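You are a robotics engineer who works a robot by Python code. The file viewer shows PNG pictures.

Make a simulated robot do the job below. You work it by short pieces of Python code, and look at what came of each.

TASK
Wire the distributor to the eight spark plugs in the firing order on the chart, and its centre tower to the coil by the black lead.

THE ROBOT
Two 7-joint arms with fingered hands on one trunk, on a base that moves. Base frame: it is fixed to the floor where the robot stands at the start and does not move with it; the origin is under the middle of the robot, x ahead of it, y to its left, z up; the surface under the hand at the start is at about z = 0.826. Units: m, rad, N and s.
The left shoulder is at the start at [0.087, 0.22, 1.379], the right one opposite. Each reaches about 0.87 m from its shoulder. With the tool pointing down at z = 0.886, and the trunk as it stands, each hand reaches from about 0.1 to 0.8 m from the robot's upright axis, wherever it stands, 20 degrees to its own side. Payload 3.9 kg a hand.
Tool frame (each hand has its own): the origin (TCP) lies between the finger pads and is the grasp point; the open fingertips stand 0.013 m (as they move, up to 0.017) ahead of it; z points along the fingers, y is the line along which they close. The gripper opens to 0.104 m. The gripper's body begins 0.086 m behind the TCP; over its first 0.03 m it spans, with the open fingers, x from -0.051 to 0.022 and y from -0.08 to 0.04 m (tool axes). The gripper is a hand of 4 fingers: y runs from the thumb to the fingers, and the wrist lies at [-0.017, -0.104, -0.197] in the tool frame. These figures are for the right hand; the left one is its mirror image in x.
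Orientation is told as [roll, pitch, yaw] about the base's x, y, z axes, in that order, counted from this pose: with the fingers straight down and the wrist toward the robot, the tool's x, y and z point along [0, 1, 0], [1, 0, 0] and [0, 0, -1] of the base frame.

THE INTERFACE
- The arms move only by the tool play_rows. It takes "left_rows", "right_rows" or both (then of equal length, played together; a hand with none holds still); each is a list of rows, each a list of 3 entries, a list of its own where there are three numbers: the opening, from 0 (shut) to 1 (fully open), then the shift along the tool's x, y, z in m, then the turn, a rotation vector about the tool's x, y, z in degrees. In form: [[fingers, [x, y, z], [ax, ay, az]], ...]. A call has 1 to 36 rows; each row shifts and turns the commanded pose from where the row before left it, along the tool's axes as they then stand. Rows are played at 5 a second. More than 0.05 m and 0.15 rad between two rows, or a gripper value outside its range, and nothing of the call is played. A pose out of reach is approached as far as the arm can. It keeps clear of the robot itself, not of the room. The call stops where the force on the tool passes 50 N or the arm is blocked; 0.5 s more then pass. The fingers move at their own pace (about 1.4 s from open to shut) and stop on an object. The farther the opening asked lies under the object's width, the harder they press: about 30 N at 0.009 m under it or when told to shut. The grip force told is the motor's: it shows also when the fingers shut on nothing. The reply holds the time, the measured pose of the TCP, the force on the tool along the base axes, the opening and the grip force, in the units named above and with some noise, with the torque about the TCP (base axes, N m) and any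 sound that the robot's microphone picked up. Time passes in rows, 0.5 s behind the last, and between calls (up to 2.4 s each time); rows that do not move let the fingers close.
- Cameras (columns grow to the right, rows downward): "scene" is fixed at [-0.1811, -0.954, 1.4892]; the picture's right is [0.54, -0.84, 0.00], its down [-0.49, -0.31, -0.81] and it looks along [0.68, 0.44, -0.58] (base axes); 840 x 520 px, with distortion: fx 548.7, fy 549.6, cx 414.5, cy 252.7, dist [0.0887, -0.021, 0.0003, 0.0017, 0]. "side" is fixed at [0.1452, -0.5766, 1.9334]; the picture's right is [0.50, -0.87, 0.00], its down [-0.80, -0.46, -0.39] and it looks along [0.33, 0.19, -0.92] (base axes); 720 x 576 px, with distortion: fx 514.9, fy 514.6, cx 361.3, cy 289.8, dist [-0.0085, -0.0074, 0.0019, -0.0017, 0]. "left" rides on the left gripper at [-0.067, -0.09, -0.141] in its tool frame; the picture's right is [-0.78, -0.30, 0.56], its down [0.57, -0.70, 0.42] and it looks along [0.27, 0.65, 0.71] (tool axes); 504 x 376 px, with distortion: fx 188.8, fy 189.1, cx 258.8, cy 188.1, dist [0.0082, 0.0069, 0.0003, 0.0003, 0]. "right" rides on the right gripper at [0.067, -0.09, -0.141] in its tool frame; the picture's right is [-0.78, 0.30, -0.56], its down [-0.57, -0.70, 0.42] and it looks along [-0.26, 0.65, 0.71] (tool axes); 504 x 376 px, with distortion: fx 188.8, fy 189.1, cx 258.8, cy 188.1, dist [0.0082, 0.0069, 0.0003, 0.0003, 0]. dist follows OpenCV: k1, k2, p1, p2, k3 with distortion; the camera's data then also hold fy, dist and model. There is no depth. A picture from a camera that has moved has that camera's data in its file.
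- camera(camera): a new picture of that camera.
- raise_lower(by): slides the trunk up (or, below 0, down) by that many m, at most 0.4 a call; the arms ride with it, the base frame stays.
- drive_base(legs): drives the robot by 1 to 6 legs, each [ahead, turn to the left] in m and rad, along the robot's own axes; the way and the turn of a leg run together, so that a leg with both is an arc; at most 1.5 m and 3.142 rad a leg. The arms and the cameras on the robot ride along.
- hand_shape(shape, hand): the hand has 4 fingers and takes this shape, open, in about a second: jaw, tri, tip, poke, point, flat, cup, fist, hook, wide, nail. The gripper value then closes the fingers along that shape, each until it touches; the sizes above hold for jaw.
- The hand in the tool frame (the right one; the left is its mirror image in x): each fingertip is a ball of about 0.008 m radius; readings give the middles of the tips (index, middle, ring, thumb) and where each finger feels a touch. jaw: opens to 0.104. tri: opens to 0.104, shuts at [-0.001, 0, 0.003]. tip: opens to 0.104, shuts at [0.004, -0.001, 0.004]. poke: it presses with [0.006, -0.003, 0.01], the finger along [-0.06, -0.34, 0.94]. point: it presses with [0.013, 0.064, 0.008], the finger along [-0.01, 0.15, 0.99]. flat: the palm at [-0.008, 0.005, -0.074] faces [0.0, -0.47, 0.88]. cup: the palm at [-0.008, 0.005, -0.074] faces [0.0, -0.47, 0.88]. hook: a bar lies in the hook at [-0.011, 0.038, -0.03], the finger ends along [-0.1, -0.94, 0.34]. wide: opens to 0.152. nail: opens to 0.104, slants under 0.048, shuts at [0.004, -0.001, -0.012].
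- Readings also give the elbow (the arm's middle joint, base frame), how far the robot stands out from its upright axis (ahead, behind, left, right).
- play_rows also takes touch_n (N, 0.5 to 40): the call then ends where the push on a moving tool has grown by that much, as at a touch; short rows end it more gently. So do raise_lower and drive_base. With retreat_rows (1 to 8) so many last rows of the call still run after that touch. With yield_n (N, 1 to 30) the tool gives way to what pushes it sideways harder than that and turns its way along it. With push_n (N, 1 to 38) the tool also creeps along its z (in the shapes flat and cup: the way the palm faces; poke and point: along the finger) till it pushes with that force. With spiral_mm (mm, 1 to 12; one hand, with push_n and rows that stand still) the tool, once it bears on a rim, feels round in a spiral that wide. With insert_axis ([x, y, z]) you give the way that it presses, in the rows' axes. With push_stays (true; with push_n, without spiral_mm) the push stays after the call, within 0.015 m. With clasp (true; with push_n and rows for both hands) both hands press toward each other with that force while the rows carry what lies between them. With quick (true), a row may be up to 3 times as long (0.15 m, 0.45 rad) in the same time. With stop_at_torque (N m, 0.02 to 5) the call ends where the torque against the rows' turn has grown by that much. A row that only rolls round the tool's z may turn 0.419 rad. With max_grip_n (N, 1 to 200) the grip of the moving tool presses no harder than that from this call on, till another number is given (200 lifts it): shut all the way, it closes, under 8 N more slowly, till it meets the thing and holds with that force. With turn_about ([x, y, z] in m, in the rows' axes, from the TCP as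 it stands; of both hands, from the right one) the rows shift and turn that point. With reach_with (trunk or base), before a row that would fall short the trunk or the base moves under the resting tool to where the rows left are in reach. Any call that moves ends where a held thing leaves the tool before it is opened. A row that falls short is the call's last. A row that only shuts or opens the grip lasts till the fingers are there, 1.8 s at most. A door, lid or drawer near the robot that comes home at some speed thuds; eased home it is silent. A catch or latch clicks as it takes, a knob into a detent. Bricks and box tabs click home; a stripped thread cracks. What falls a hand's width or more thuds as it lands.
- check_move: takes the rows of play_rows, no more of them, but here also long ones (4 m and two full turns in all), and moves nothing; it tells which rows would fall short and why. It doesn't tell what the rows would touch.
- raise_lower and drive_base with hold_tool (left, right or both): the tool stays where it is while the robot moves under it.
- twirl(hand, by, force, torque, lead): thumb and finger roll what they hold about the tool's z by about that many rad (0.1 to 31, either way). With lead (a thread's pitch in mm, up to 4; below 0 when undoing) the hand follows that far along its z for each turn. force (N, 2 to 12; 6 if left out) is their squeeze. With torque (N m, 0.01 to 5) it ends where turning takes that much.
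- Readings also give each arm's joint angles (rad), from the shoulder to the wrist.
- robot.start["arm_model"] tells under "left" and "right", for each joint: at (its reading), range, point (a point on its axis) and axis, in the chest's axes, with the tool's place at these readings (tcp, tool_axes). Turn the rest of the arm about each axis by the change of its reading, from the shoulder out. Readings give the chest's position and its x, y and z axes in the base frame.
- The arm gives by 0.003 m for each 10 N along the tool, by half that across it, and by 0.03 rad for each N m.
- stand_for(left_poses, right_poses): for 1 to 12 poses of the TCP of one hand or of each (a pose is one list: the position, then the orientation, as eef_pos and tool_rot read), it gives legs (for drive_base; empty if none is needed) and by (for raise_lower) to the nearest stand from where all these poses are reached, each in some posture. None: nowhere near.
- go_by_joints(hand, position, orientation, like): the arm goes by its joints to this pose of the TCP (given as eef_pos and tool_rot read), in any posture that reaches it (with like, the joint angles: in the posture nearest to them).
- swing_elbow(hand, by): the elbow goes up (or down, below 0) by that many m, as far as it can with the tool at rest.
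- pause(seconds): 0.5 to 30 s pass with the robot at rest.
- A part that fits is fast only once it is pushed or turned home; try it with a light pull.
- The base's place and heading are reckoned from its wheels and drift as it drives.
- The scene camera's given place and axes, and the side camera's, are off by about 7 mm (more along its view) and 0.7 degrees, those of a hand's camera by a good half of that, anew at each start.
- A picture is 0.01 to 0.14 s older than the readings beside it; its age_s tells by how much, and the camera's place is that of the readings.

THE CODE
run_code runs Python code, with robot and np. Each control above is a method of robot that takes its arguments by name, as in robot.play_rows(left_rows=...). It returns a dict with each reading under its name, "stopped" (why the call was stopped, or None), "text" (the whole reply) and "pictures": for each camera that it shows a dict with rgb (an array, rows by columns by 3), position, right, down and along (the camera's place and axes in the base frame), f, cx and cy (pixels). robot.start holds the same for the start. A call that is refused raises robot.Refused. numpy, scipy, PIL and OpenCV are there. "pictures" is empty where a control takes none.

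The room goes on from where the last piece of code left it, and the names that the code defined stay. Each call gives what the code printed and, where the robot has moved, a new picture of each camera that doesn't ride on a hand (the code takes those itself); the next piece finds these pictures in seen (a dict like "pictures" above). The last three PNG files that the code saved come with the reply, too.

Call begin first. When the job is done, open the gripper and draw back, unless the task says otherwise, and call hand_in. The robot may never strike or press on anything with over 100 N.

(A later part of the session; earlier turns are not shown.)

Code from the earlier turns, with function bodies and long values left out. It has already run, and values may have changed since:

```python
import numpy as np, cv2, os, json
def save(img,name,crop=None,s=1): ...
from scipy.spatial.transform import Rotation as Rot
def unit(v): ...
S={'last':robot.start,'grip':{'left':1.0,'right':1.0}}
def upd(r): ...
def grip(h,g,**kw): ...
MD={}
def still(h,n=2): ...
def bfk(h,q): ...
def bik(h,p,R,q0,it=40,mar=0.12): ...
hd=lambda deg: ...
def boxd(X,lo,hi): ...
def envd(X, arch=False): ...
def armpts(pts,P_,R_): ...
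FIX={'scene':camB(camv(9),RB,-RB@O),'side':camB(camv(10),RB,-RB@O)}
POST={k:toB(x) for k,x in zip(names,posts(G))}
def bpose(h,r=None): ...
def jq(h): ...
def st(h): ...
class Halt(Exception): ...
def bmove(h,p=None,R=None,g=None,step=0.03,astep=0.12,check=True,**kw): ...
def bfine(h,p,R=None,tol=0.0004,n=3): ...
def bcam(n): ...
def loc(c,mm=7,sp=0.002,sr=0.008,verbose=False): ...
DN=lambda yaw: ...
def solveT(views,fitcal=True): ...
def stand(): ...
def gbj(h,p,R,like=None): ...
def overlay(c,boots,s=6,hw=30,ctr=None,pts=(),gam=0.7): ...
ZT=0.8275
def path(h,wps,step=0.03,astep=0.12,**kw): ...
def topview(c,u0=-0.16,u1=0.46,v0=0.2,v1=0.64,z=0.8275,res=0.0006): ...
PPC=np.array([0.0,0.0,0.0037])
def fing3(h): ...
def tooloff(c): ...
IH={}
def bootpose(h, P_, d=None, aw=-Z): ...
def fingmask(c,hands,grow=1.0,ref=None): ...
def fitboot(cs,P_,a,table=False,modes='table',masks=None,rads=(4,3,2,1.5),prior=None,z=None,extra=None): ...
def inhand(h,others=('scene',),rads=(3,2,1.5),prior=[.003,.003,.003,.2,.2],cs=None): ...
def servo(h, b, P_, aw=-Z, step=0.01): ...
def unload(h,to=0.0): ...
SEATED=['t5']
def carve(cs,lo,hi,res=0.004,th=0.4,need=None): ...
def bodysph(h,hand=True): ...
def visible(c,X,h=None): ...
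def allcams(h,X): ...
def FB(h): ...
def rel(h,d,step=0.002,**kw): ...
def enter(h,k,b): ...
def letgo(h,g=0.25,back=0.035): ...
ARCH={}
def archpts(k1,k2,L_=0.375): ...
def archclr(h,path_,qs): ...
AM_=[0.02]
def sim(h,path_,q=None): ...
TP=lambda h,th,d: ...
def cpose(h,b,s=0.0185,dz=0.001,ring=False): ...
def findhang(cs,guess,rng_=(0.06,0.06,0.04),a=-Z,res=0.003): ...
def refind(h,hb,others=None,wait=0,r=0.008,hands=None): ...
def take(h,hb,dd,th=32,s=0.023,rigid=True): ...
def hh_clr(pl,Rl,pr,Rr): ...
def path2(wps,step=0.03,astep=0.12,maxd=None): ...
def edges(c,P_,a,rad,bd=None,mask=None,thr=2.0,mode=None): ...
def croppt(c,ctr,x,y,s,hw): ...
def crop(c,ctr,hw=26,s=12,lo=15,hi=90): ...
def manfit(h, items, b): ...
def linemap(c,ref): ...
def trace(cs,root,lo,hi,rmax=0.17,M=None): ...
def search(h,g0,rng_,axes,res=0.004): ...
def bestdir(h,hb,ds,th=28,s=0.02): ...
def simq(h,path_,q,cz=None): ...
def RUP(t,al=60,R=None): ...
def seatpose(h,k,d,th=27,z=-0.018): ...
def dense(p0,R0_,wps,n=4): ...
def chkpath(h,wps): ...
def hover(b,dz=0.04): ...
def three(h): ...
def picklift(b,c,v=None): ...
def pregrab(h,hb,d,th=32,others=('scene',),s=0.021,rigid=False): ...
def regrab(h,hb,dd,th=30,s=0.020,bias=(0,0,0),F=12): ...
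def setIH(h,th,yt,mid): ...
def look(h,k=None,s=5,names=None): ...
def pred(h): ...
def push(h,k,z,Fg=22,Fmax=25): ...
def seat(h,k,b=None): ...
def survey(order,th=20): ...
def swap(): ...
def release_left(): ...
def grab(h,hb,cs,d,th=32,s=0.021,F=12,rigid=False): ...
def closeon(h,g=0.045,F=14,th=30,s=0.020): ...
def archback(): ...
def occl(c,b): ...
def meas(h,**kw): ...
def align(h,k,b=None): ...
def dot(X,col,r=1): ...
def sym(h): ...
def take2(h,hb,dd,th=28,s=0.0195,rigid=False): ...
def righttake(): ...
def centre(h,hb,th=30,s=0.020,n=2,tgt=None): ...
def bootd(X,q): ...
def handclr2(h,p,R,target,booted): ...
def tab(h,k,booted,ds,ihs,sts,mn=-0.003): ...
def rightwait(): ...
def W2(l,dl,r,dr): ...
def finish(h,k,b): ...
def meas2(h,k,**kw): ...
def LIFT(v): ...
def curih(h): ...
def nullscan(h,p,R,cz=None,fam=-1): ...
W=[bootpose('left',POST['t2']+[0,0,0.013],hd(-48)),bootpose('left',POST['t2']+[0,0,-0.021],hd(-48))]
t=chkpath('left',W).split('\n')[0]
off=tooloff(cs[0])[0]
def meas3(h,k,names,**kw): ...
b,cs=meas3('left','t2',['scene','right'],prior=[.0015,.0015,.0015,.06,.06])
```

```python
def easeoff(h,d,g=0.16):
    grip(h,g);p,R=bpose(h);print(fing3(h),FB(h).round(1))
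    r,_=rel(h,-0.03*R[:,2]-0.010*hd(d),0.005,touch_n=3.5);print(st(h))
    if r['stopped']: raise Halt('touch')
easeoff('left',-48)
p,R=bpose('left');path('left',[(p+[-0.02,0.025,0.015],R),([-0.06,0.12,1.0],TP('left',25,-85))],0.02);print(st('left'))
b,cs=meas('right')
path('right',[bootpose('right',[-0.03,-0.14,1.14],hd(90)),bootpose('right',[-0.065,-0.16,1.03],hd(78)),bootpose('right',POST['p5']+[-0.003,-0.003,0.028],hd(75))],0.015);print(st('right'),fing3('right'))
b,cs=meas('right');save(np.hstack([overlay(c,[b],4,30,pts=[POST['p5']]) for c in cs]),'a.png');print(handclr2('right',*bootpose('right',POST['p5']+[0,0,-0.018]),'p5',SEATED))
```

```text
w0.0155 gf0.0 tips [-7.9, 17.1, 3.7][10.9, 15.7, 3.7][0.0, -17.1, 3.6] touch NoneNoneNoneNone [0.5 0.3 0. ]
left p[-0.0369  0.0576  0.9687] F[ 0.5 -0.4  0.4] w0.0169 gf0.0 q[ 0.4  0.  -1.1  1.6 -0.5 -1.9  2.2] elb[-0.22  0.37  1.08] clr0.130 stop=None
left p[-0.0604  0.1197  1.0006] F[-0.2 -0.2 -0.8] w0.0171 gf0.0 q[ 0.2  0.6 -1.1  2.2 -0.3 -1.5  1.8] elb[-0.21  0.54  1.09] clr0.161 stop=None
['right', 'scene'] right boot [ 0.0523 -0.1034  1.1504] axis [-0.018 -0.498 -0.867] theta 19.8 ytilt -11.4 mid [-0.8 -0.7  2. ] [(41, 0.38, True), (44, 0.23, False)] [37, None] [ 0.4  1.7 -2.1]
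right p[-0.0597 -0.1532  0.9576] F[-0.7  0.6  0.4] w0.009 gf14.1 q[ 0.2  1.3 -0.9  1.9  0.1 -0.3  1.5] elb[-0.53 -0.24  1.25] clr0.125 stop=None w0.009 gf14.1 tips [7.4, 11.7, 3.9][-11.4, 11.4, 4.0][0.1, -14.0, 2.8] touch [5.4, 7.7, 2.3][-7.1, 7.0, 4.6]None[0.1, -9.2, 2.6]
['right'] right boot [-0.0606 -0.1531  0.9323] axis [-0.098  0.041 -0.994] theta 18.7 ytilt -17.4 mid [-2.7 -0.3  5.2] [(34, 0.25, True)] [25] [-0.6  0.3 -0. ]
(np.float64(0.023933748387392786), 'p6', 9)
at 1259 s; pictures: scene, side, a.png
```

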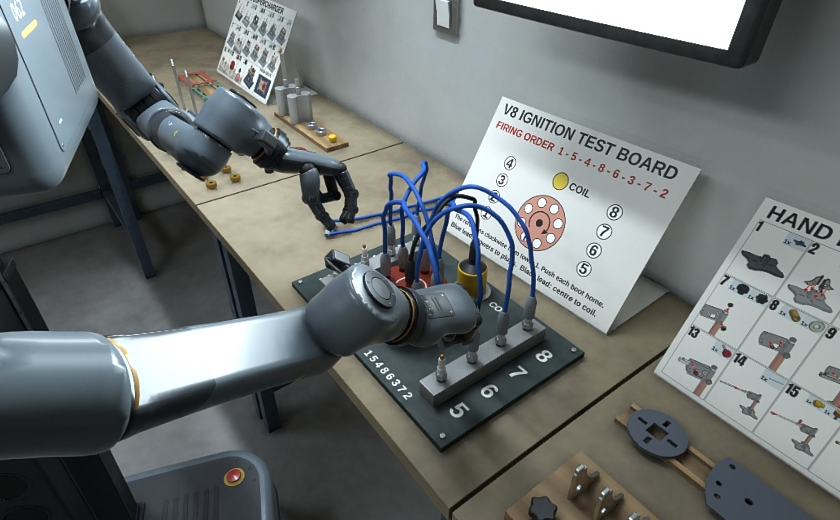

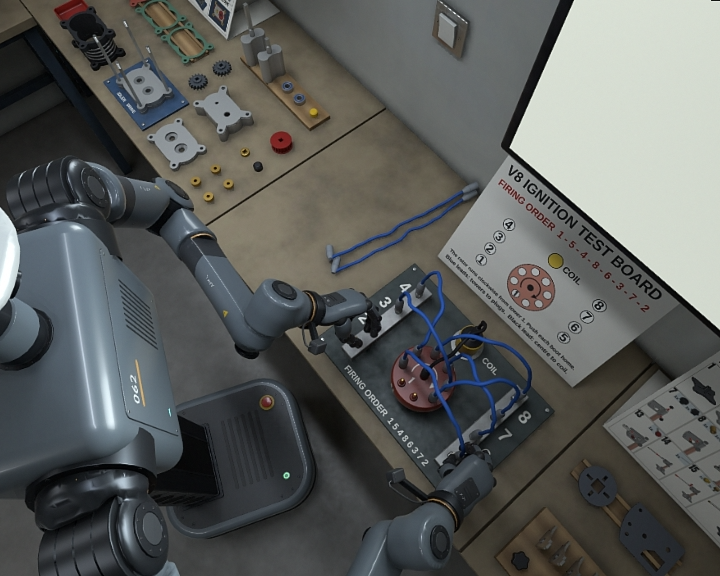

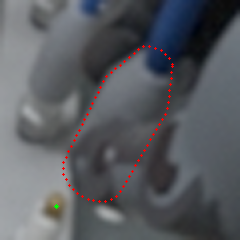

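```python
setIH('right',18.5,-9,(-1.2,0.6,2.0));b,cs=look('right','p5',names=('left','side','scene'));save(cs[1]['rgb'],'b.png',s=1.5);print(cs[1]['nlm'])
```

```text
pred [-0.0574 -0.1535  0.9358] [ 0.044  0.006 -0.999] [-0.0023 -0.0035  0.0301] 25
41
at 1259 s; pictures: a.png, b.png
```

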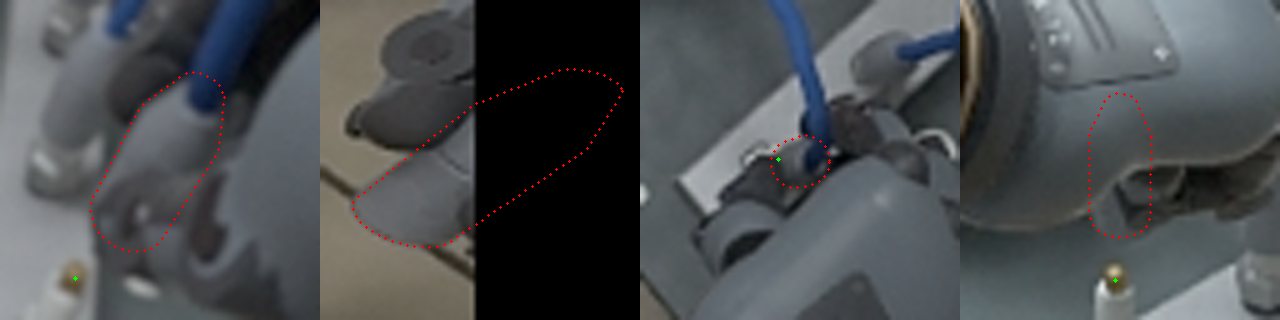

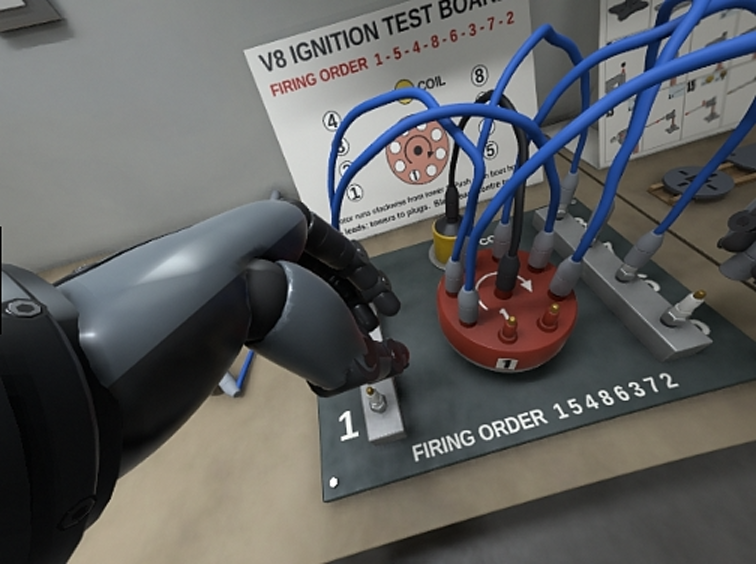

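```python
path('left',[([-0.07,0.11,1.0],TP('left',25,-105))],0.02)
b,cs=meas3('right','p5',['left'],prior=[.002,.002,.002,.08,.08])
servo('right',b,POST['p5']+[0,0,0.012]);b,cs=meas3('right','p5',['left'],prior=[.0012,.0012,.0012,.05,.05])
if np.linalg.norm((b[0]-POST['p5'])[:2])<0.003 and b[1][2]<-0.997: finish('right','p5',b)
```

```text
right boot [-0.0568 -0.1536  0.9353] axis [ 0.08   0.018 -0.997] theta 17.3 ytilt -7.2 mid [-1.8  0.5  2.1] [(33, 0.17, True), (50, 0.32, True)] [26, 41] [0.2 0.1 0.3]
 off [-0.0017 -0.0036  0.0296]
right boot [-0.0547 -0.1509  0.9165] axis [-0.001  0.007 -1.   ] theta 17.1 ytilt -7.4 mid [-2.2 -0.5  1.2] [(27, 0.19, True), (36, 0.24, True)] [24, 42] [ 1.3  0.6 -0.6]
 off [ 0.0003 -0.0009  0.0108]
handclr (np.float64(0.016450956684003423), 'p6', 9)
entered to -0.0083 [ 1.3 -0.1  0.5] []
 push z -0.0122 [-1.7  0.6  8.6] []
 push z -0.0135 [-2.3 -0.6 12.3] []
 push z -0.0202 [-4.1 -1.  12. ] ['heard: snap']
 unload [0.  2.  0.4]
 pull [-0.7 -0.1 -4.6] rise 0.0005 unload [-0.   0.9  1.1]
w0.0072 gf21.8 tips [7.9, 10.9, 4.2][-11.0, 10.8, 4.1][-0.7, -12.6, 2.3] touch [3.8, 8.1, 3.1][-6.4, 7.2, 6.5]None[-0.1, -6.0, 2.4]
at 1274 s; pictures: scene, side, b.png, a.png
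```

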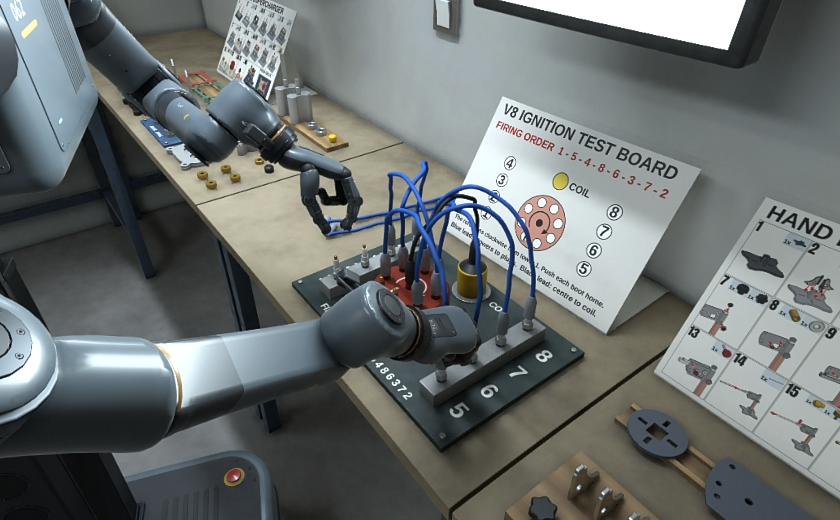

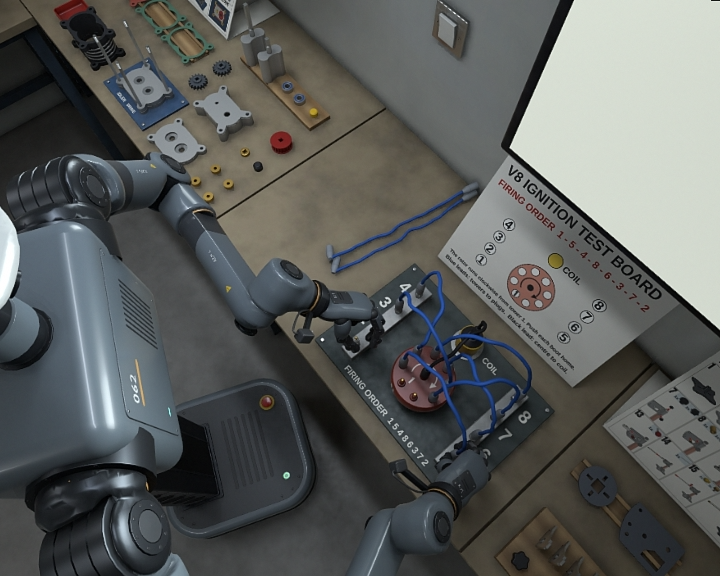

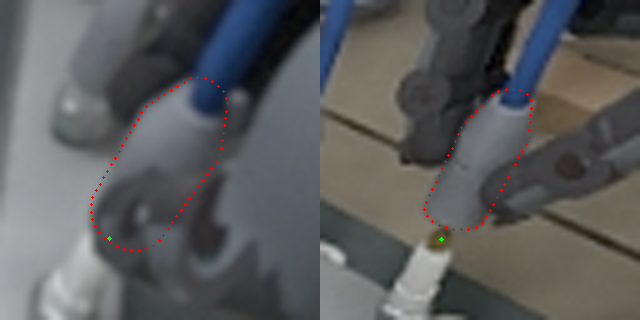

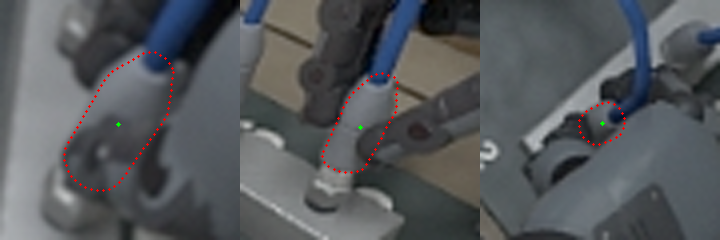

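```python
easeoff('right',75,g=0.22);p,R=bpose('right')
path('right',[(p+[-0.02,-0.05,0.02],R),([-0.15,-0.33,0.98],TP('right',40,45))],0.025);print(st('right'));ARCH['t2']=archpts('t2','p5');AM_[0]=0.0
path('left',[([-0.05,0.22,1.03],TP('left',22,-125)),([0.04,0.36,0.99],TP('left',10,-150)),([0.08,0.40,0.93],DN(-90))],0.025);print(st('left'))
c=loc(bcam('left'));save(topview(c,-0.05,0.15,0.28,0.46,res=0.0003),'a.png');save(topview(bcam('side'),-0.05,0.47,0.2,0.46,res=0.0006),'b.png')
ih0=dict(IH);setIH('right',16,-8,(-1,1,2));setIH('left',20,-8,(0,1.5,2))
for h,k,d in(('right','t8',-25),('right','t8',-10),('right','t1',-25),('left','t8',-50),('left','t1',-25)):
    print(h,k,d);nullscan(h,*bootpose(h,POST[k]+[0,0,0.0],hd(d)))
```

```text
w0.0222 gf0.0 tips [9.3, 20.0, 4.7][-10.7, 19.0, 3.9][-0.3, -20.3, 3.5] touch NoneNoneNoneNone [-0.4  0.1  0.4]
right p[-0.063  -0.1669  0.9389] F[-0.8 -0.2  0.6] w0.0222 gf0.1 q[ 0.3  1.4 -1.1  1.9  0.2 -0.3  1.5] elb[-0.51 -0.25  1.27] clr0.117 stop=None
right p[-0.1496 -0.3307  0.978 ] F[ 0.  -0.4 -0.9] w0.0222 gf0.2 q[-0.2  1.5 -0.5  1.7  0.5  0.1  1.8] elb[-0.59 -0.24  1.31] clr0.223 stop=None
left p[0.0783 0.3994 0.9303] F[ 0.2 -0.2  0.1] w0.0171 gf0.0 q[ 0.4  1.4 -0.9  1.9  2.  -0.7 -1.1] elb[-0.15  0.68  1.3 ] clr0.189 stop=None
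right t8 -25
  elb [-0.39  0.1   1.07] [ 0.15 -0.28 -0.49  1.43 -1.   -1.89  2.09] 0.12
  elb [-0.22 -0.12  1.32] [ 1.41  0.53 -1.87  1.82  1.2  -1.81 -2.88] 0.12
  elb [-0.2  -0.1   1.35] [ 1.55  0.49 -2.    1.82  1.31 -1.69 -2.85] 0.15
  elb [-0.19 -0.07  1.38] [ 1.68  0.42 -2.12  1.82  1.43 -1.56 -2.82] 0.18
  elb [-0.18 -0.04  1.41] [ 1.81  0.33 -2.24  1.82  1.56 -1.41 -2.81] 0.19
  elb [-0.18  0.05  1.44] [ 2.04  0.07 -2.44  1.79  1.86 -1.11 -2.86] 0.12
right t8 -10
  elb [-0.42  0.04  1.06] [ 0.12 -0.04 -0.68  1.61 -0.8  -1.85  1.99] 0.16
  elb [-0.2  -0.08  1.39] [ 1.73  0.46 -2.21  1.96  1.23 -1.47 -2.88] 0.12
  elb [-0.19 -0.02  1.43] [ 1.92  0.3  -2.36  1.96  1.39 -1.26 -2.83] 0.17
right t1 -25
  elb [-0.21 -0.1   1.3 ] [ 1.36  0.45 -1.8   1.77  1.19 -1.89 -2.86] 0.12
  elb [-0.2  -0.08  1.33] [ 1.5   0.42 -1.92  1.78  1.32 -1.77 -2.82] 0.18
  elb [-0.19 -0.07  1.36] [ 1.61  0.37 -2.01  1.78  1.42 -1.66 -2.8 ] 0.2
  elb [-0.18 -0.04  1.38] [ 1.73  0.3  -2.12  1.78  1.54 -1.54 -2.79] 0.21
  elb [-0.18  0.04  1.43] [ 1.97  0.1  -2.32  1.76  1.8  -1.26 -2.82] 0.18
left t8 -50
  elb [-0.26  0.3   1.1 ] [ 0.44 -0.28 -1.04  1.16 -0.59 -1.81  2.22] 0.12
  elb [-0.11  0.29  1.21] [ 1.15  0.02 -1.66  1.4   0.56 -1.89  2.87] 0.12
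left t1 -25
none
at 1283 s; pictures: scene, side, a.png, b.png
```

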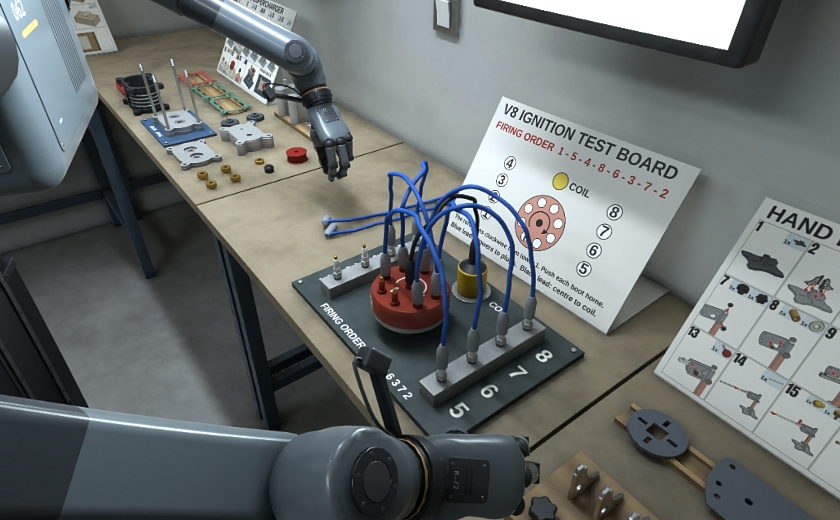

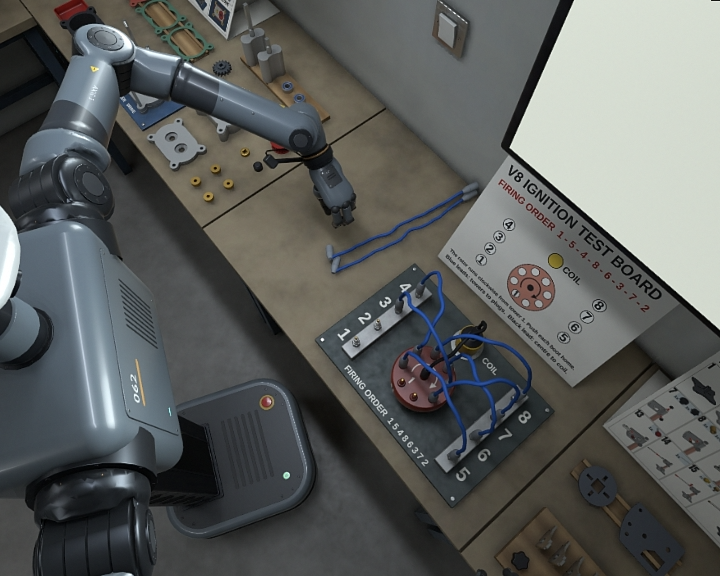

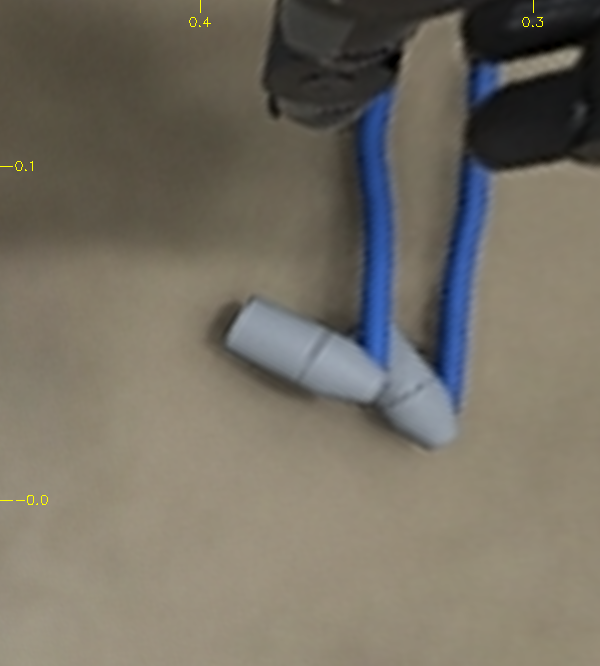

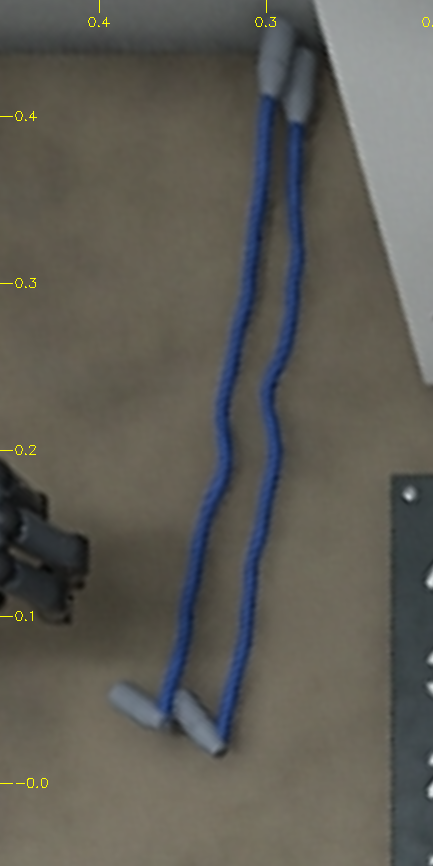

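```python
def reachfam(h,stands,poses,seeds,f):
    st_=np.array(stands,float);ns,npz,k=len(st_),len(poses),len(seeds)
    Rs=Rot.from_euler('z',st_[:,2:3],degrees=True).as_matrix();c=st_[:,[0,1,3]]
    Pp=np.array([p for p,_ in poses]);RR=np.array([R for _,R in poses])
    pl=np.einsum('sji,spj->spi',Rs,Pp[None]-c[:,None]);Rl=Rs.transpose(0,2,1)[:,None]@RR[None]
    q,e=bik(h,np.repeat(pl.reshape(-1,3),k,0),np.repeat(Rl.reshape(-1,3,3),k,0),np.tile(seeds,(ns*npz,1)))
    P_,R_,pts,_=bfk(h,q);X,rad=armpts(pts,P_,R_);Xw=np.einsum('nij,nkj->nki',np.repeat(Rs,npz*k,0),X)+np.repeat(c,npz*k,0)[:,None]
    cl=(envd(Xw)-rad).min(1);body=(boxd(X[:,1:],[-0.2,-0.13,-1],[0.1,0.13,0.3])-rad[1:]).min(1);m=MD[h];jm=np.minimum(q-m['lo'],m['hi']-q).min(1)
    sc_=np.where((e<2e-3)&f(q),np.minimum(np.minimum(cl,body)*10,jm),-1).reshape(ns,npz,k);b=sc_.argmax(2)
    return sc_.max(2),np.take_along_axis(q.reshape(ns,npz,k,7),b[...,None,None],2)[:,:,0]
SD=np.array([[0.1,-0.1,-0.5,1.5,-0.9,-1.7,2.0],[0.3,0.2,-0.9,1.6,-0.6,-1.7,2.1],[0.6,0.3,-1.2,1.7,-0.2,-1.7,2.4],[1.0,0.4,-1.5,1.7,0.3,-1.7,2.6],[0,0.3,-0.6,1.6,-1.0,-1.5,1.7],[-0.1,0,-0.2,1.4,-1.3,-1.6,1.7],[1.3,0.4,-1.8,1.7,0.7,-1.6,2.8]])
fam=lambda q:(q[:,5]<0)&(q[:,6]>0)
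setIH('right',20,-7,(-1,1,2));setIH('left',22,-7,(0,1.5,2));s0=stand()
PR=[bootpose('right',POST[k]+[0,0,z],hd(d)) for k,d in(('t8',-18),('t1',-25)) for z in(0.03,-0.02)]
for cz in(1.34,1.41,1.47):
  for ps in(-20.5,-35,-50):
    sts=[(u,v,ps,cz) for u in(-0.47,-0.55) for v in(0.265,0.38,0.5)]
    sc_,q=reachfam('right',sts,PR,SD,fam);print(cz,ps,[f'{s[0]},{s[1]}:'+'/'.join('%.2f'%x for x in (r[:2].min(),r[2:].min())) for s,r in zip(sts,sc_)])
PL=[bootpose('left',POST[k]+[0,0,z],hd(d)) for k,d in(('t8',-45),('t1',-22)) for z in(0.03,-0.02)]
for cz in(1.34,1.44):
  for ps in(-20.5,0,20):
    sts=[(u,v,ps,cz) for u in(-0.47,-0.55) for v in(0.265,0.0,-0.25)]
    sc_,q=reachfam('left',sts,PL,SD,fam);print('L',cz,ps,[f'{s[0]},{s[1]}:'+'/'.join('%.2f'%x for x in (r[:2].min(),r[2:].min())) for s,r in zip(sts,sc_)])
```

```text
1.34 -20.5 ['-0.47,0.265:-0.28/-1.00', '-0.47,0.38:0.12/0.07', '-0.47,0.5:0.43/0.31', '-0.55,0.265:0.12/-1.00', '-0.55,0.38:0.23/0.15', '-0.55,0.5:0.46/0.36']
1.34 -35 ['-0.47,0.265:-0.15/-1.00', '-0.47,0.38:0.17/0.10', '-0.47,0.5:0.35/0.23', '-0.55,0.265:0.13/-1.00', '-0.55,0.38:0.28/0.19', '-0.55,0.5:0.47/0.35']
1.34 -50 ['-0.47,0.265:0.12/-1.00', '-0.47,0.38:0.25/0.12', '-0.47,0.5:0.45/0.30', '-0.55,0.265:-1.00/-1.00', '-0.55,0.38:0.18/-1.00', '-0.55,0.5:-1.00/-1.00']
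1.41 -20.5 ['-0.47,0.265:0.12/-0.32', '-0.47,0.38:0.24/0.13', '-0.47,0.5:0.52/0.34', '-0.55,0.265:0.19/0.13', '-0.55,0.38:0.31/0.21', '-0.55,0.5:0.49/0.41']
1.41 -35 ['-0.47,0.265:0.12/-0.21', '-0.47,0.38:0.32/0.21', '-0.47,0.5:0.50/0.37', '-0.55,0.265:0.22/-1.00', '-0.55,0.38:0.37/0.24', '-0.55,0.5:0.49/0.38']
1.41 -50 ['-0.47,0.265:0.20/-1.00', '-0.47,0.38:0.33/0.24', '-0.47,0.5:0.45/0.37', '-0.55,0.265:-1.00/-1.00', '-0.55,0.38:-1.00/-1.00', '-0.55,0.5:-1.00/-1.00']
1.47 -20.5 ['-0.47,0.265:0.23/0.09', '-0.47,0.38:0.37/0.26', '-0.47,0.5:0.55/0.42', '-0.55,0.265:0.24/0.17', '-0.55,0.38:0.45/0.35', '-0.55,0.5:0.61/0.51']
1.47 -35 ['-0.47,0.265:0.22/0.12', '-0.47,0.38:0.36/0.25', '-0.47,0.5:0.53/0.43', '-0.55,0.265:-1.00/-1.00', '-0.55,0.38:0.21/-1.00', '-0.55,0.5:-1.00/-1.00']
1.47 -50 ['-0.47,0.265:-1.00/-1.00', '-0.47,0.38:0.23/-1.00', '-0.47,0.5:-1.00/-1.00', '-0.55,0.265:-1.00/-1.00', '-0.55,0.38:-1.00/-1.00', '-0.55,0.5:-1.00/-1.00']
L 1.34 -20.5 ['-0.47,0.265:-1.00/-1.00', '-0.47,0.0:0.16/-0.28', '-0.47,-0.25:-1.00/0.12', '-0.55,0.265:0.15/-1.00', '-0.55,0.0:0.25/0.12', '-0.55,-0.25:0.19/0.27']
L 1.34 0 ['-0.47,0.265:-1.00/-1.00', '-0.47,0.0:0.20/-0.05', '-0.47,-0.25:0.19/0.28', '-0.55,0.265:-1.00/-1.00', '-0.55,0.0:0.35/0.12', '-0.55,-0.25:0.38/0.50']
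L 1.34 20 ['-0.47,0.265:-1.00/-1.00', '-0.47,0.0:0.23/-0.10', '-0.47,-0.25:0.39/0.42', '-0.55,0.265:-1.00/-1.00', '-0.55,0.0:0.39/0.13', '-0.55,-0.25:0.59/0.47']
L 1.44 -20.5 ['-0.47,0.265:0.14/-1.00', '-0.47,0.0:0.37/0.16', '-0.47,-0.25:0.35/0.40', '-0.55,0.265:0.16/-1.00', '-0.55,0.0:0.46/0.22', '-0.55,-0.25:0.50/0.55']
L 1.44 0 ['-0.47,0.265:-1.00/-1.00', '-0.47,0.0:0.30/0.12', '-0.47,-0.25:0.49/0.56', '-0.55,0.265:-1.00/-1.00', '-0.55,0.0:0.45/0.20', '-0.55,-0.25:0.66/0.66']
L 1.44 20 ['-0.47,0.265:-1.00/-1.00', '-0.47,0.0:0.39/0.16', '-0.47,-0.25:0.63/0.64', '-0.55,0.265:-1.00/-1.00', '-0.55,0.0:0.35/0.23', '-0.55,-0.25:0.84/0.68']
at 1283 s; pictures: none, as the robot has not moved
```

```python
SDL=np.vstack([SD,[[-0.4,1.1,-0.3,2.2,1.3,-0.9,-0.9],[0.2,0.5,-0.9,1.9,-0.4,-1.4,1.8],[-0.2,1.2,-0.4,2.3,0.7,-0.6,1.1],[0.3,0.3,-0.8,1.7,-0.3,-1.0,1.4]]]);f2=lambda q:q[:,5]<0
PL=[bootpose('left',POST[k]+[0,0,z],hd(d)) for k,d in(('p2',-80),('p1',-85)) for z in(0.03,-0.02)]
PK=[(np.array([-0.05,0.47,0.83]),DN(-90)),(np.array([0.047,0.375,0.83]),TP('left',0,-113)),(np.array([-0.03,0.45,0.84]),TP('left',0,-40))]
for s in[(-0.592,0.311,-20.5,1.47),(-0.564,0.30,-20.5,1.47),(-0.55,0.38,-20.5,1.44),(-0.53,0.42,-20.5,1.41),(-0.53,0.47,-20.5,1.41),(-0.53,0.47,-20.5,1.36),(-0.50,0.5,-25,1.36),(-0.53,0.42,-28,1.41)]:
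    r,q=reachfam('right',[s],PR,SD,fam);print(s,'R',r[0].round(2),q[0,3].round(1),'L',reachfam('left',[s],PL,SDL,f2)[0][0].round(2),'pick',reachfam('left',[s],PK,SDL,f2)[0][0].round(2))
```

```text
(-0.592, 0.311, -20.5, 1.47) R [ 0.39  0.32  0.29 -1.  ] [ 0.7 -0.3 -0.5  0.4 -0.6 -1.4  2.7] L [0.74 0.62 0.8  0.75] pick [0.88 0.86 0.78]
(-0.564, 0.3, -20.5, 1.47) R [0.36 0.31 0.25 0.21] [ 0.7 -0.2 -1.1  0.5  0.  -1.6  2.8] L [0.78 0.62 0.84 0.78] pick [0.88 0.88 0.75]
(-0.55, 0.38, -20.5, 1.44) R [0.38 0.5  0.28 0.38] [ 0.5 -0.  -0.7  0.8 -0.4 -1.6  2.5] L [0.75 0.62 0.75 0.66] pick [0.88 0.88 0.61]
(-0.53, 0.42, -20.5, 1.41) R [0.35 0.46 0.23 0.35] [ 0.4  0.1 -0.6  1.1 -0.5 -1.7  2.4] L [0.66 0.59 0.7  0.64] pick [0.88 0.88 0.49]
(-0.53, 0.47, -20.5, 1.41) R [0.46 0.53 0.33 0.41] [ 0.4  0.2 -0.6  1.1 -0.4 -1.6  2.4] L [0.54 0.44 0.53 0.46] pick [0.88 0.88 0.43]
(-0.53, 0.47, -20.5, 1.36) R [0.44 0.46 0.33 0.33] [ 0.4 -0.  -0.3  1.2 -0.8 -1.6  2.1] L [0.59 0.54 0.58 0.53] pick [0.75 0.88 0.32]
(-0.5, 0.5, -25, 1.36) R [0.47 0.47 0.33 0.34] [ 0.4  0.2 -0.6  1.3 -0.4 -1.7  2.2] L [0.55 0.5  0.55 0.51] pick [0.73 0.88 0.26]
(-0.53, 0.42, -28, 1.41) R [0.39 0.49 0.29 0.38] [ 0.5 -0.  -0.7  0.9 -0.4 -1.6  2.4] L [0.73 0.61 0.68 0.67] pick [0.83 0.88 0.51]
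at 1283 s; pictures: none, as the robot has not moved
```

```python
path('left',[([0.0,0.42,1.18],DN(-80))],0.03);p,R=bpose('right');path('right',[([-0.14,-0.22,1.15],R)],0.03)
upd(robot.raise_lower(by=0.08));print(st('left'));print(st('right'));s0=stand();print(s0)
tg=np.array([-0.54,0.42]);dv=tg-np.array(s0[:2]);hb_=np.degrees(np.arctan2(-dv[1],-dv[0]))
legs=[[0,float(np.radians(hb_-s0[2]))],[-float(np.linalg.norm(dv)),0],[0,float(np.radians(-22.5-hb_))]];print(legs)
r=upd(robot.drive_base(legs=legs));print(r['stopped'],stand(),[l for l in r['text'].split('\n') if 'heard' in l])
cl=bcam('left');cr=bcam('right');V=[loc(cl,mm=14,sp=0.01,sr=0.02),loc(cr,mm=14,sp=0.01,sr=0.02)];print([(v['nlm'],v['res'],v['dx'].round(4)) for v in V]);save(np.hstack([cl['rgb'],cr['rgb']]),'a.png',s=1.5)
```

```text
left p[0.0003 0.4199 1.2571] F[-0.8 -0.8 -0.2] w0.0171 gf0.1 q[ 0.7  2.3 -0.8  2.4  2.7 -0.7 -1. ] elb[-0.28  0.68  1.6 ] clr0.349 stop=None
right p[-0.142  -0.2201  1.2305] F[-0.3  0.8  0. ] w0.0222 gf0.0 q[-1.1  1.6  0.7  2.4  0.9 -0.4  1.5] elb[-0.65 -0.21  1.46] clr0.406 stop=None
(np.float64(-0.4702229977423098), np.float64(0.26441765237942555), np.float64(-20.508958877727565), np.float64(1.418180251665112))
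[[0, -0.7912506366197891], [-0.17051304036700235, 0], [0, 0.756500413493532]]
None (np.float64(-0.543738810281523), np.float64(0.42089584672834834), np.float64(-22.096317795384383), np.float64(1.4174802516651122)) []
[(14, 0.05229910033142855, array([-0.0031,  0.0031,  0.0048, -0.0027, -0.0045, -0.0029])), (37, 0.058518060060278675, array([-0.0018,  0.0015,  0.0007, -0.002 , -0.0003, -0.002 ]))]
at 1295 s; pictures: scene, side, a.png
```

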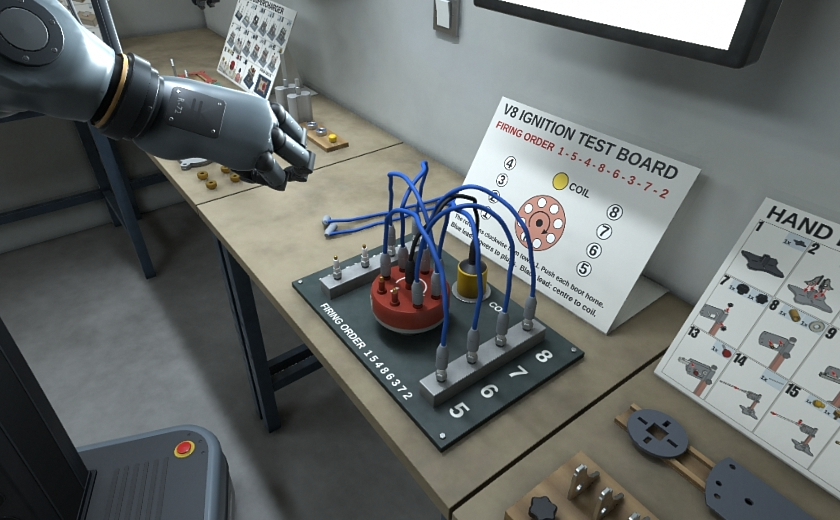

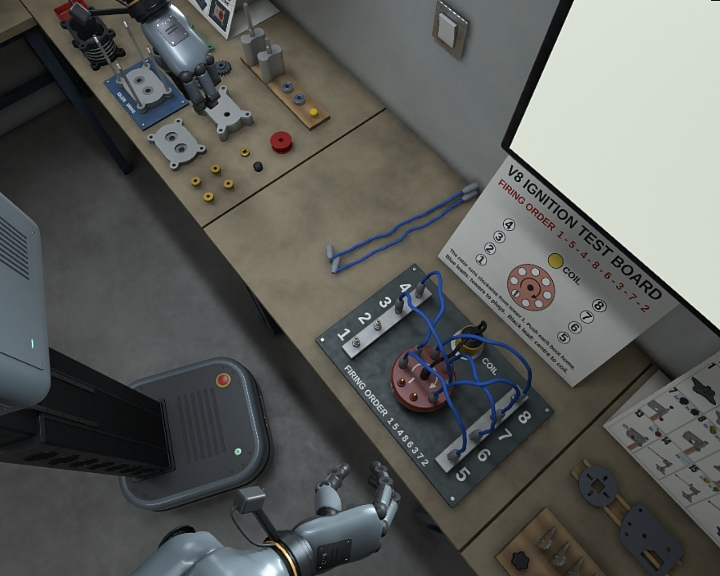

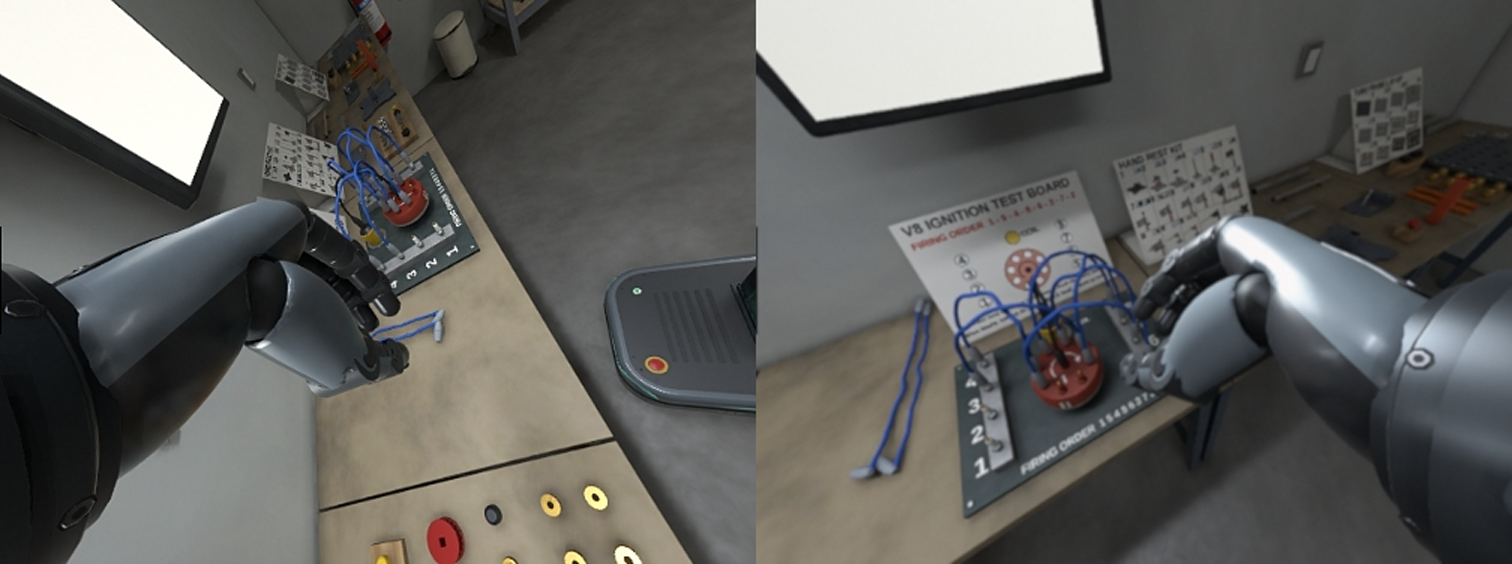

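```python
gbj('left',[0.0,0.48,1.05],TP('left',15,-113),like=[-0.1,0.8,-0.4,2.0,0.5,-1.0,1.0]);print(st('left'))
gbj('right',[-0.17,-0.10,1.12],TP('right',30,40),like=[0.2,0.7,-0.5,2.1,0.1,-1.2,1.6]);print(st('right'))
V=[]
for pl,pr in(([0.0,0.36,0.98],[-0.14,-0.08,1.05]),([0.047,0.39,0.93],[-0.15,-0.14,1.0])):
    path('left',[(pl,TP('left',0,-113))]);path('right',[(pr,TP('right',30,40))]);still('right')
    V+=[loc(bcam(n),mm=12,sp=0.005,sr=0.012) for n in('left','right')]
print([(v['nlm'],round(v['res'],2),v['dx'].round(4)) for v in V]);solveT([v for v in V if v['nlm']>10],fitcal=False);print(stand())
c=loc(bcam('left'));a6=unit(np.array([0.38,0.92,0]));b6=fitboot([c,bcam('side')],np.array([0.052,0.388,ZT]),a6,table=True,masks=[fingmask(c,['left'],1),None]);print(b6,S['fit'],c['nlm'],c['dx'].round(4))
save(np.hstack([overlay(c,[b6],7,40),overlay(bcam('side'),[b6],7,40)]),'a.png')
```

```text
left p[0.0006 0.4796 1.0506] F[-1.2 -0.3  0.2] w0.0171 gf0.0 q[-0.2  1.  -0.3  2.2  0.6 -0.9  0.8] elb[-0.32  0.83  1.25] clr0.284 stop=None
right p[-0.1696 -0.1007  1.12  ] F[-0.8 -0.4  0.6] w0.0222 gf0.1 q[-0.2  0.9 -0.   2.1  0.6 -1.   1.1] elb[-0.66 -0.01  1.23] clr0.324 stop=None
[(20, 0.07, array([-0.0007, -0.0019,  0.0008, -0.0016,  0.0002,  0.0003])), (39, 0.06, array([-0.001 ,  0.0009,  0.0015, -0.0018, -0.0008, -0.002 ])), (10, 0.07, array([ 0.0002, -0.0014,  0.0011, -0.0012, -0.001 , -0.002 ])), (30, 0.09, array([-0.0012,  0.0017, -0.0008, -0.0012, -0.0008, -0.0012]))]
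dT [ 0.3295  0.0225 -0.5908 -2.4525]
[[ 0.7 -1.4  1.2 -1.1 -1.1  1.9]
 [ 0.4  0.  -1.2 -0.4 -2.1  0.6]
 [-1.1  1.4 -0.  -0.5 -1.2  1.2]]
(np.float64(-0.5427011588596286), np.float64(0.4213880441976461), np.float64(-22.21255846171529), np.float64(1.4168894872113413))
(array([0.0542, 0.39  , 0.8275]), array([0.4042, 0.9147, 0.    ])) [(58, 0.46, False), (28, 0.4, False)] 10 [ 0.0005 -0.0012 -0.0002  0.0002 -0.0005 -0.0002]
at 1306 s; pictures: scene, side, a.png
```

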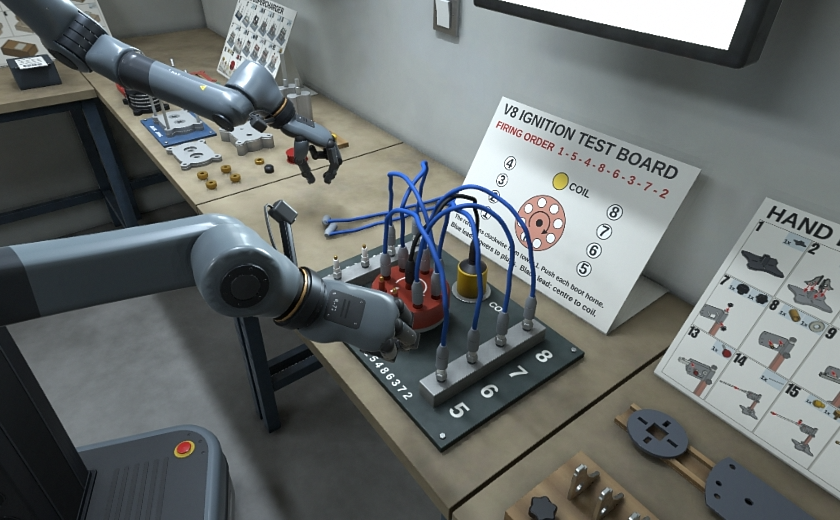

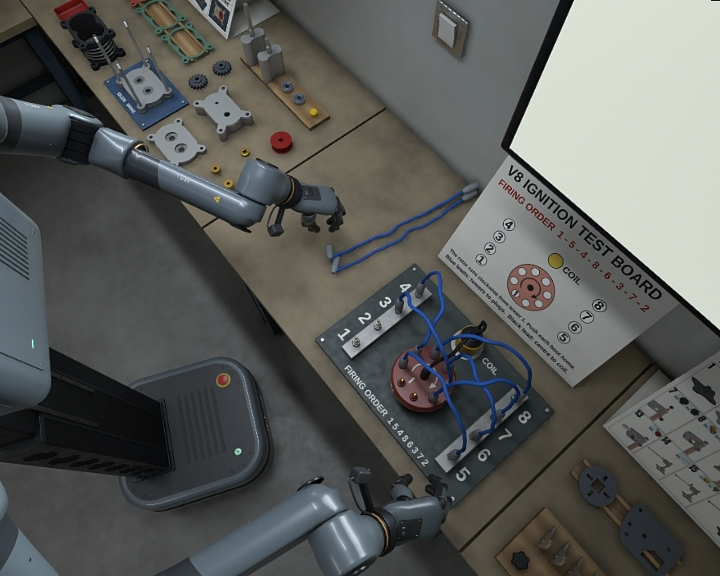

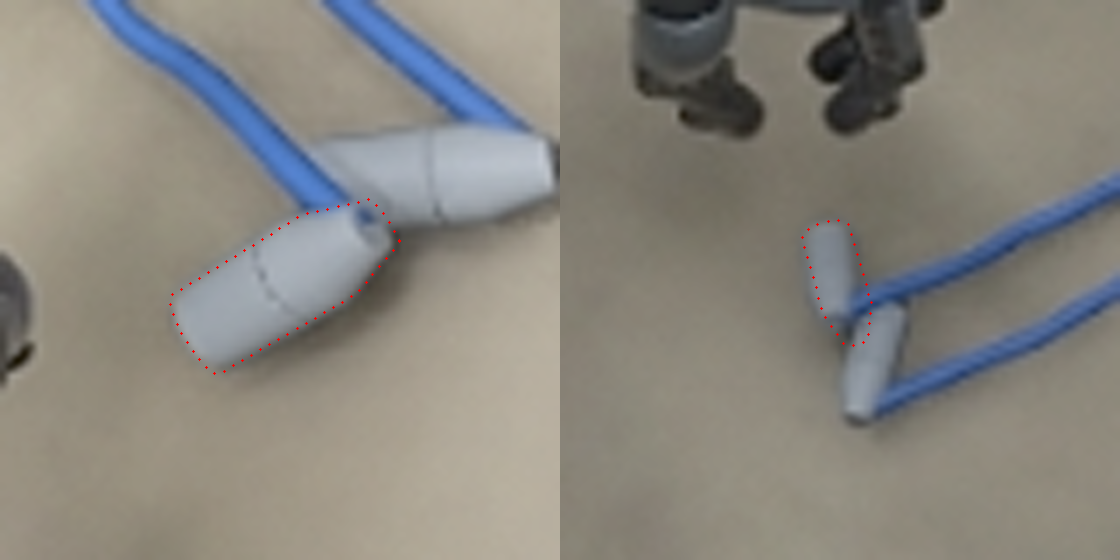

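```python
cs=[c,bcam('side'),bcam('scene')];b6=fitboot(cs[:2],b6[0]+[0,0,0.001],unit(b6[1]+[0,0,-0.25]),modes='any',rads=(3,2,1.5),prior=[.004,.004,.003,.2,.2]);print(b6,S['fit'])
save(np.hstack([overlay(x,[b6],6,36) for x in cs]),'a.png')
P6=b6[0]-0.015*b6[1];az=np.degrees(np.arctan2(-b6[1][1],-b6[1][0]));print(P6,az)
R=TP('left',0,az);W=[(P6+[0,0,0.02],R),(P6-[0,0,0.002],R),([0.02,0.41,0.85],TP('left',0,-80)),([-0.045,0.46,0.845],TP('left',0,-35)),([-0.06,0.46,0.835],TP('left',0,-25))]
print(chkpath('left',W)[:300]);qs,e,jm=simq('left',dense(*bpose('left'),W),jq('left'));print(qs[3::4].round(1),e,jm)
```

```text
(array([0.0553, 0.3879, 0.8225]), array([ 0.4903,  0.7967, -0.3533])) [(61, 0.12, True), (30, 0.41, False)]
[0.0479 0.3759 0.8278] -121.6101884180304
every row is in reach
left fingertips at the last pose, as now bent (base frame): [[0.534, -0.102, 0.831], [0.52, -0.09, 0.831], [0.49, -0.093, 0.889], [0.505, -0.121, 0.832]]
[[ 0.3  0.5 -0.8  1.3  0.1 -0.6  0.8]
 [ 0.3  0.5 -0.8  1.2  0.1 -0.6  0.8]
 [ 0.1  0.2 -0.6  1.4 -0.4 -1.1  1.4]
 [-0.   0.  -0.4  1.3 -0.6 -1.5  1.9]
 [-0.  -0.  -0.4  1.3 -0.7 -1.5  2. ]] 0.00019928844417344918 0.356443834681641
at 1306 s; pictures: scene, side, a.png
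```

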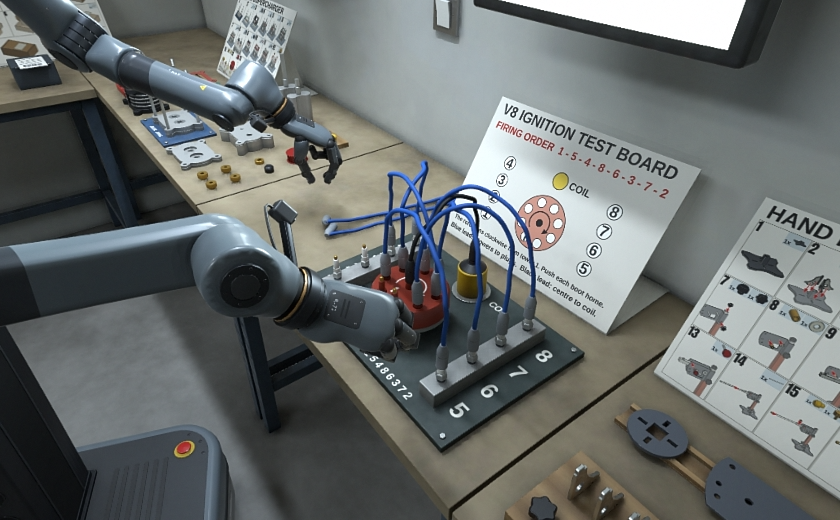

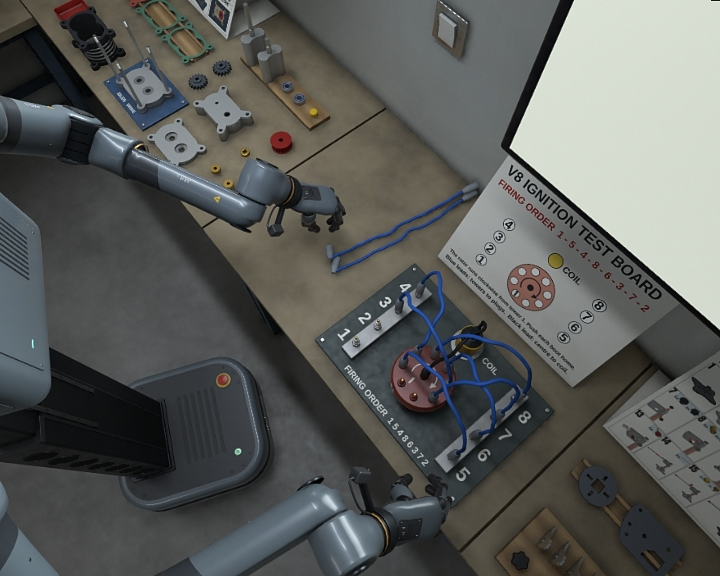

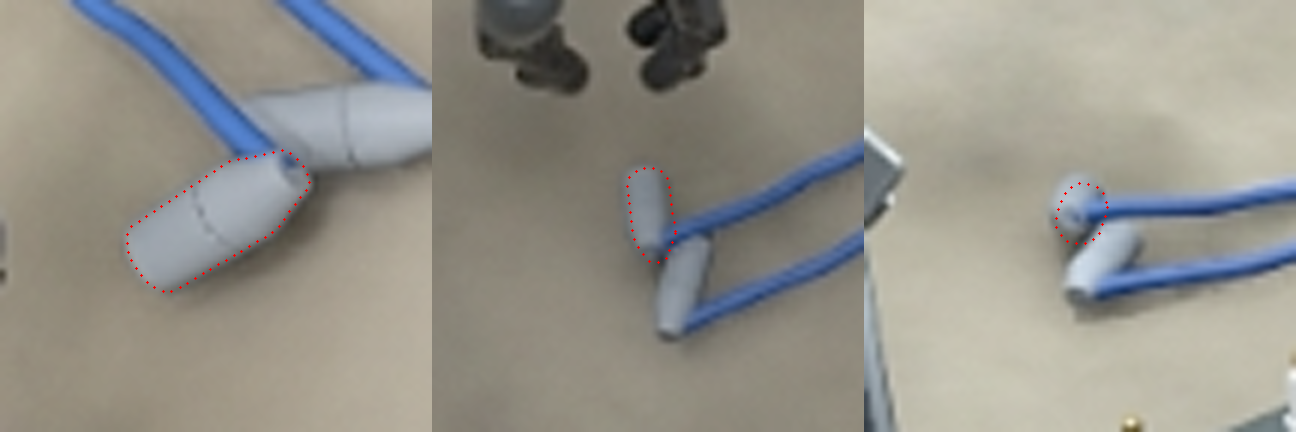

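```python
P6=np.array([0.0447,0.3772,0.8325]);R=TP('left',14,az);p=P6-R@PPC-tooloff(c)[0]*[1,1,0]
grip('left',0.22);bmove('left',p+[0,0,0.03],R);bfine('left',p+[0,0,0.014],R,tol=0.0008,n=2)
r=bmove('left',p+[0,0,-0.001],R,step=0.002,touch_n=1.5,check=False);print(st('left'),fing3('left'))
grip('left',0.0,max_grip_n=10);still('left',2);print(fing3('left'));c=loc(bcam('left'));im=[overlay(c,[b6],5,45)]
if three('left'):
    p,R=bpose('left');path('left',[(p+[-0.003,0.004,0.012],R),([0.02,0.41,0.85],TP('left',8,-80)),([-0.045,0.46,0.845],TP('left',0,-30))],0.012);print(fing3('left'))
    c=loc(bcam('left'));im.append(overlay(c,[b6],5,45,ctr=bpose('left')[0]))
save(np.hstack(im),'a.png');save(topview(bcam('side'),-0.12,0.47,0.2,0.56,res=0.0007),'b.png')
```

```text
STOPPED stopped in row 4 (left hand): the force on the tool changed by as much as was asked; the commanded pose now lies on the row's line, as far along as the tool got
left p[0.044  0.3799 0.8474] F[-0.5  0.4  0.7] w0.0228 gf0.1 q[ 0.3  0.6 -0.8  1.4  0.5 -0.5  0.6] elb[-0.25  0.7   1.18] clr0.095 stop=stopped in row 4 (left hand): the force on the tool changed by as much as was asked; the commanded pose now lies on the row's line, as far along as the tool got w0.0228 gf0.1 tips [-8.8, 18.4, 3.7][10.2, 18.9, 3.3][0.0, -20.2, 2.5] touch NoneNoneNoneNone
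w0.0017 gf5.7 tips [-7.7, 4.5, 3.4][10.8, 6.9, 2.6][-0.3, -7.2, 1.7] touch None[15.9, 4.5, 10.4]NoneNone
at 1313 s; pictures: scene, side, a.png, b.png
```

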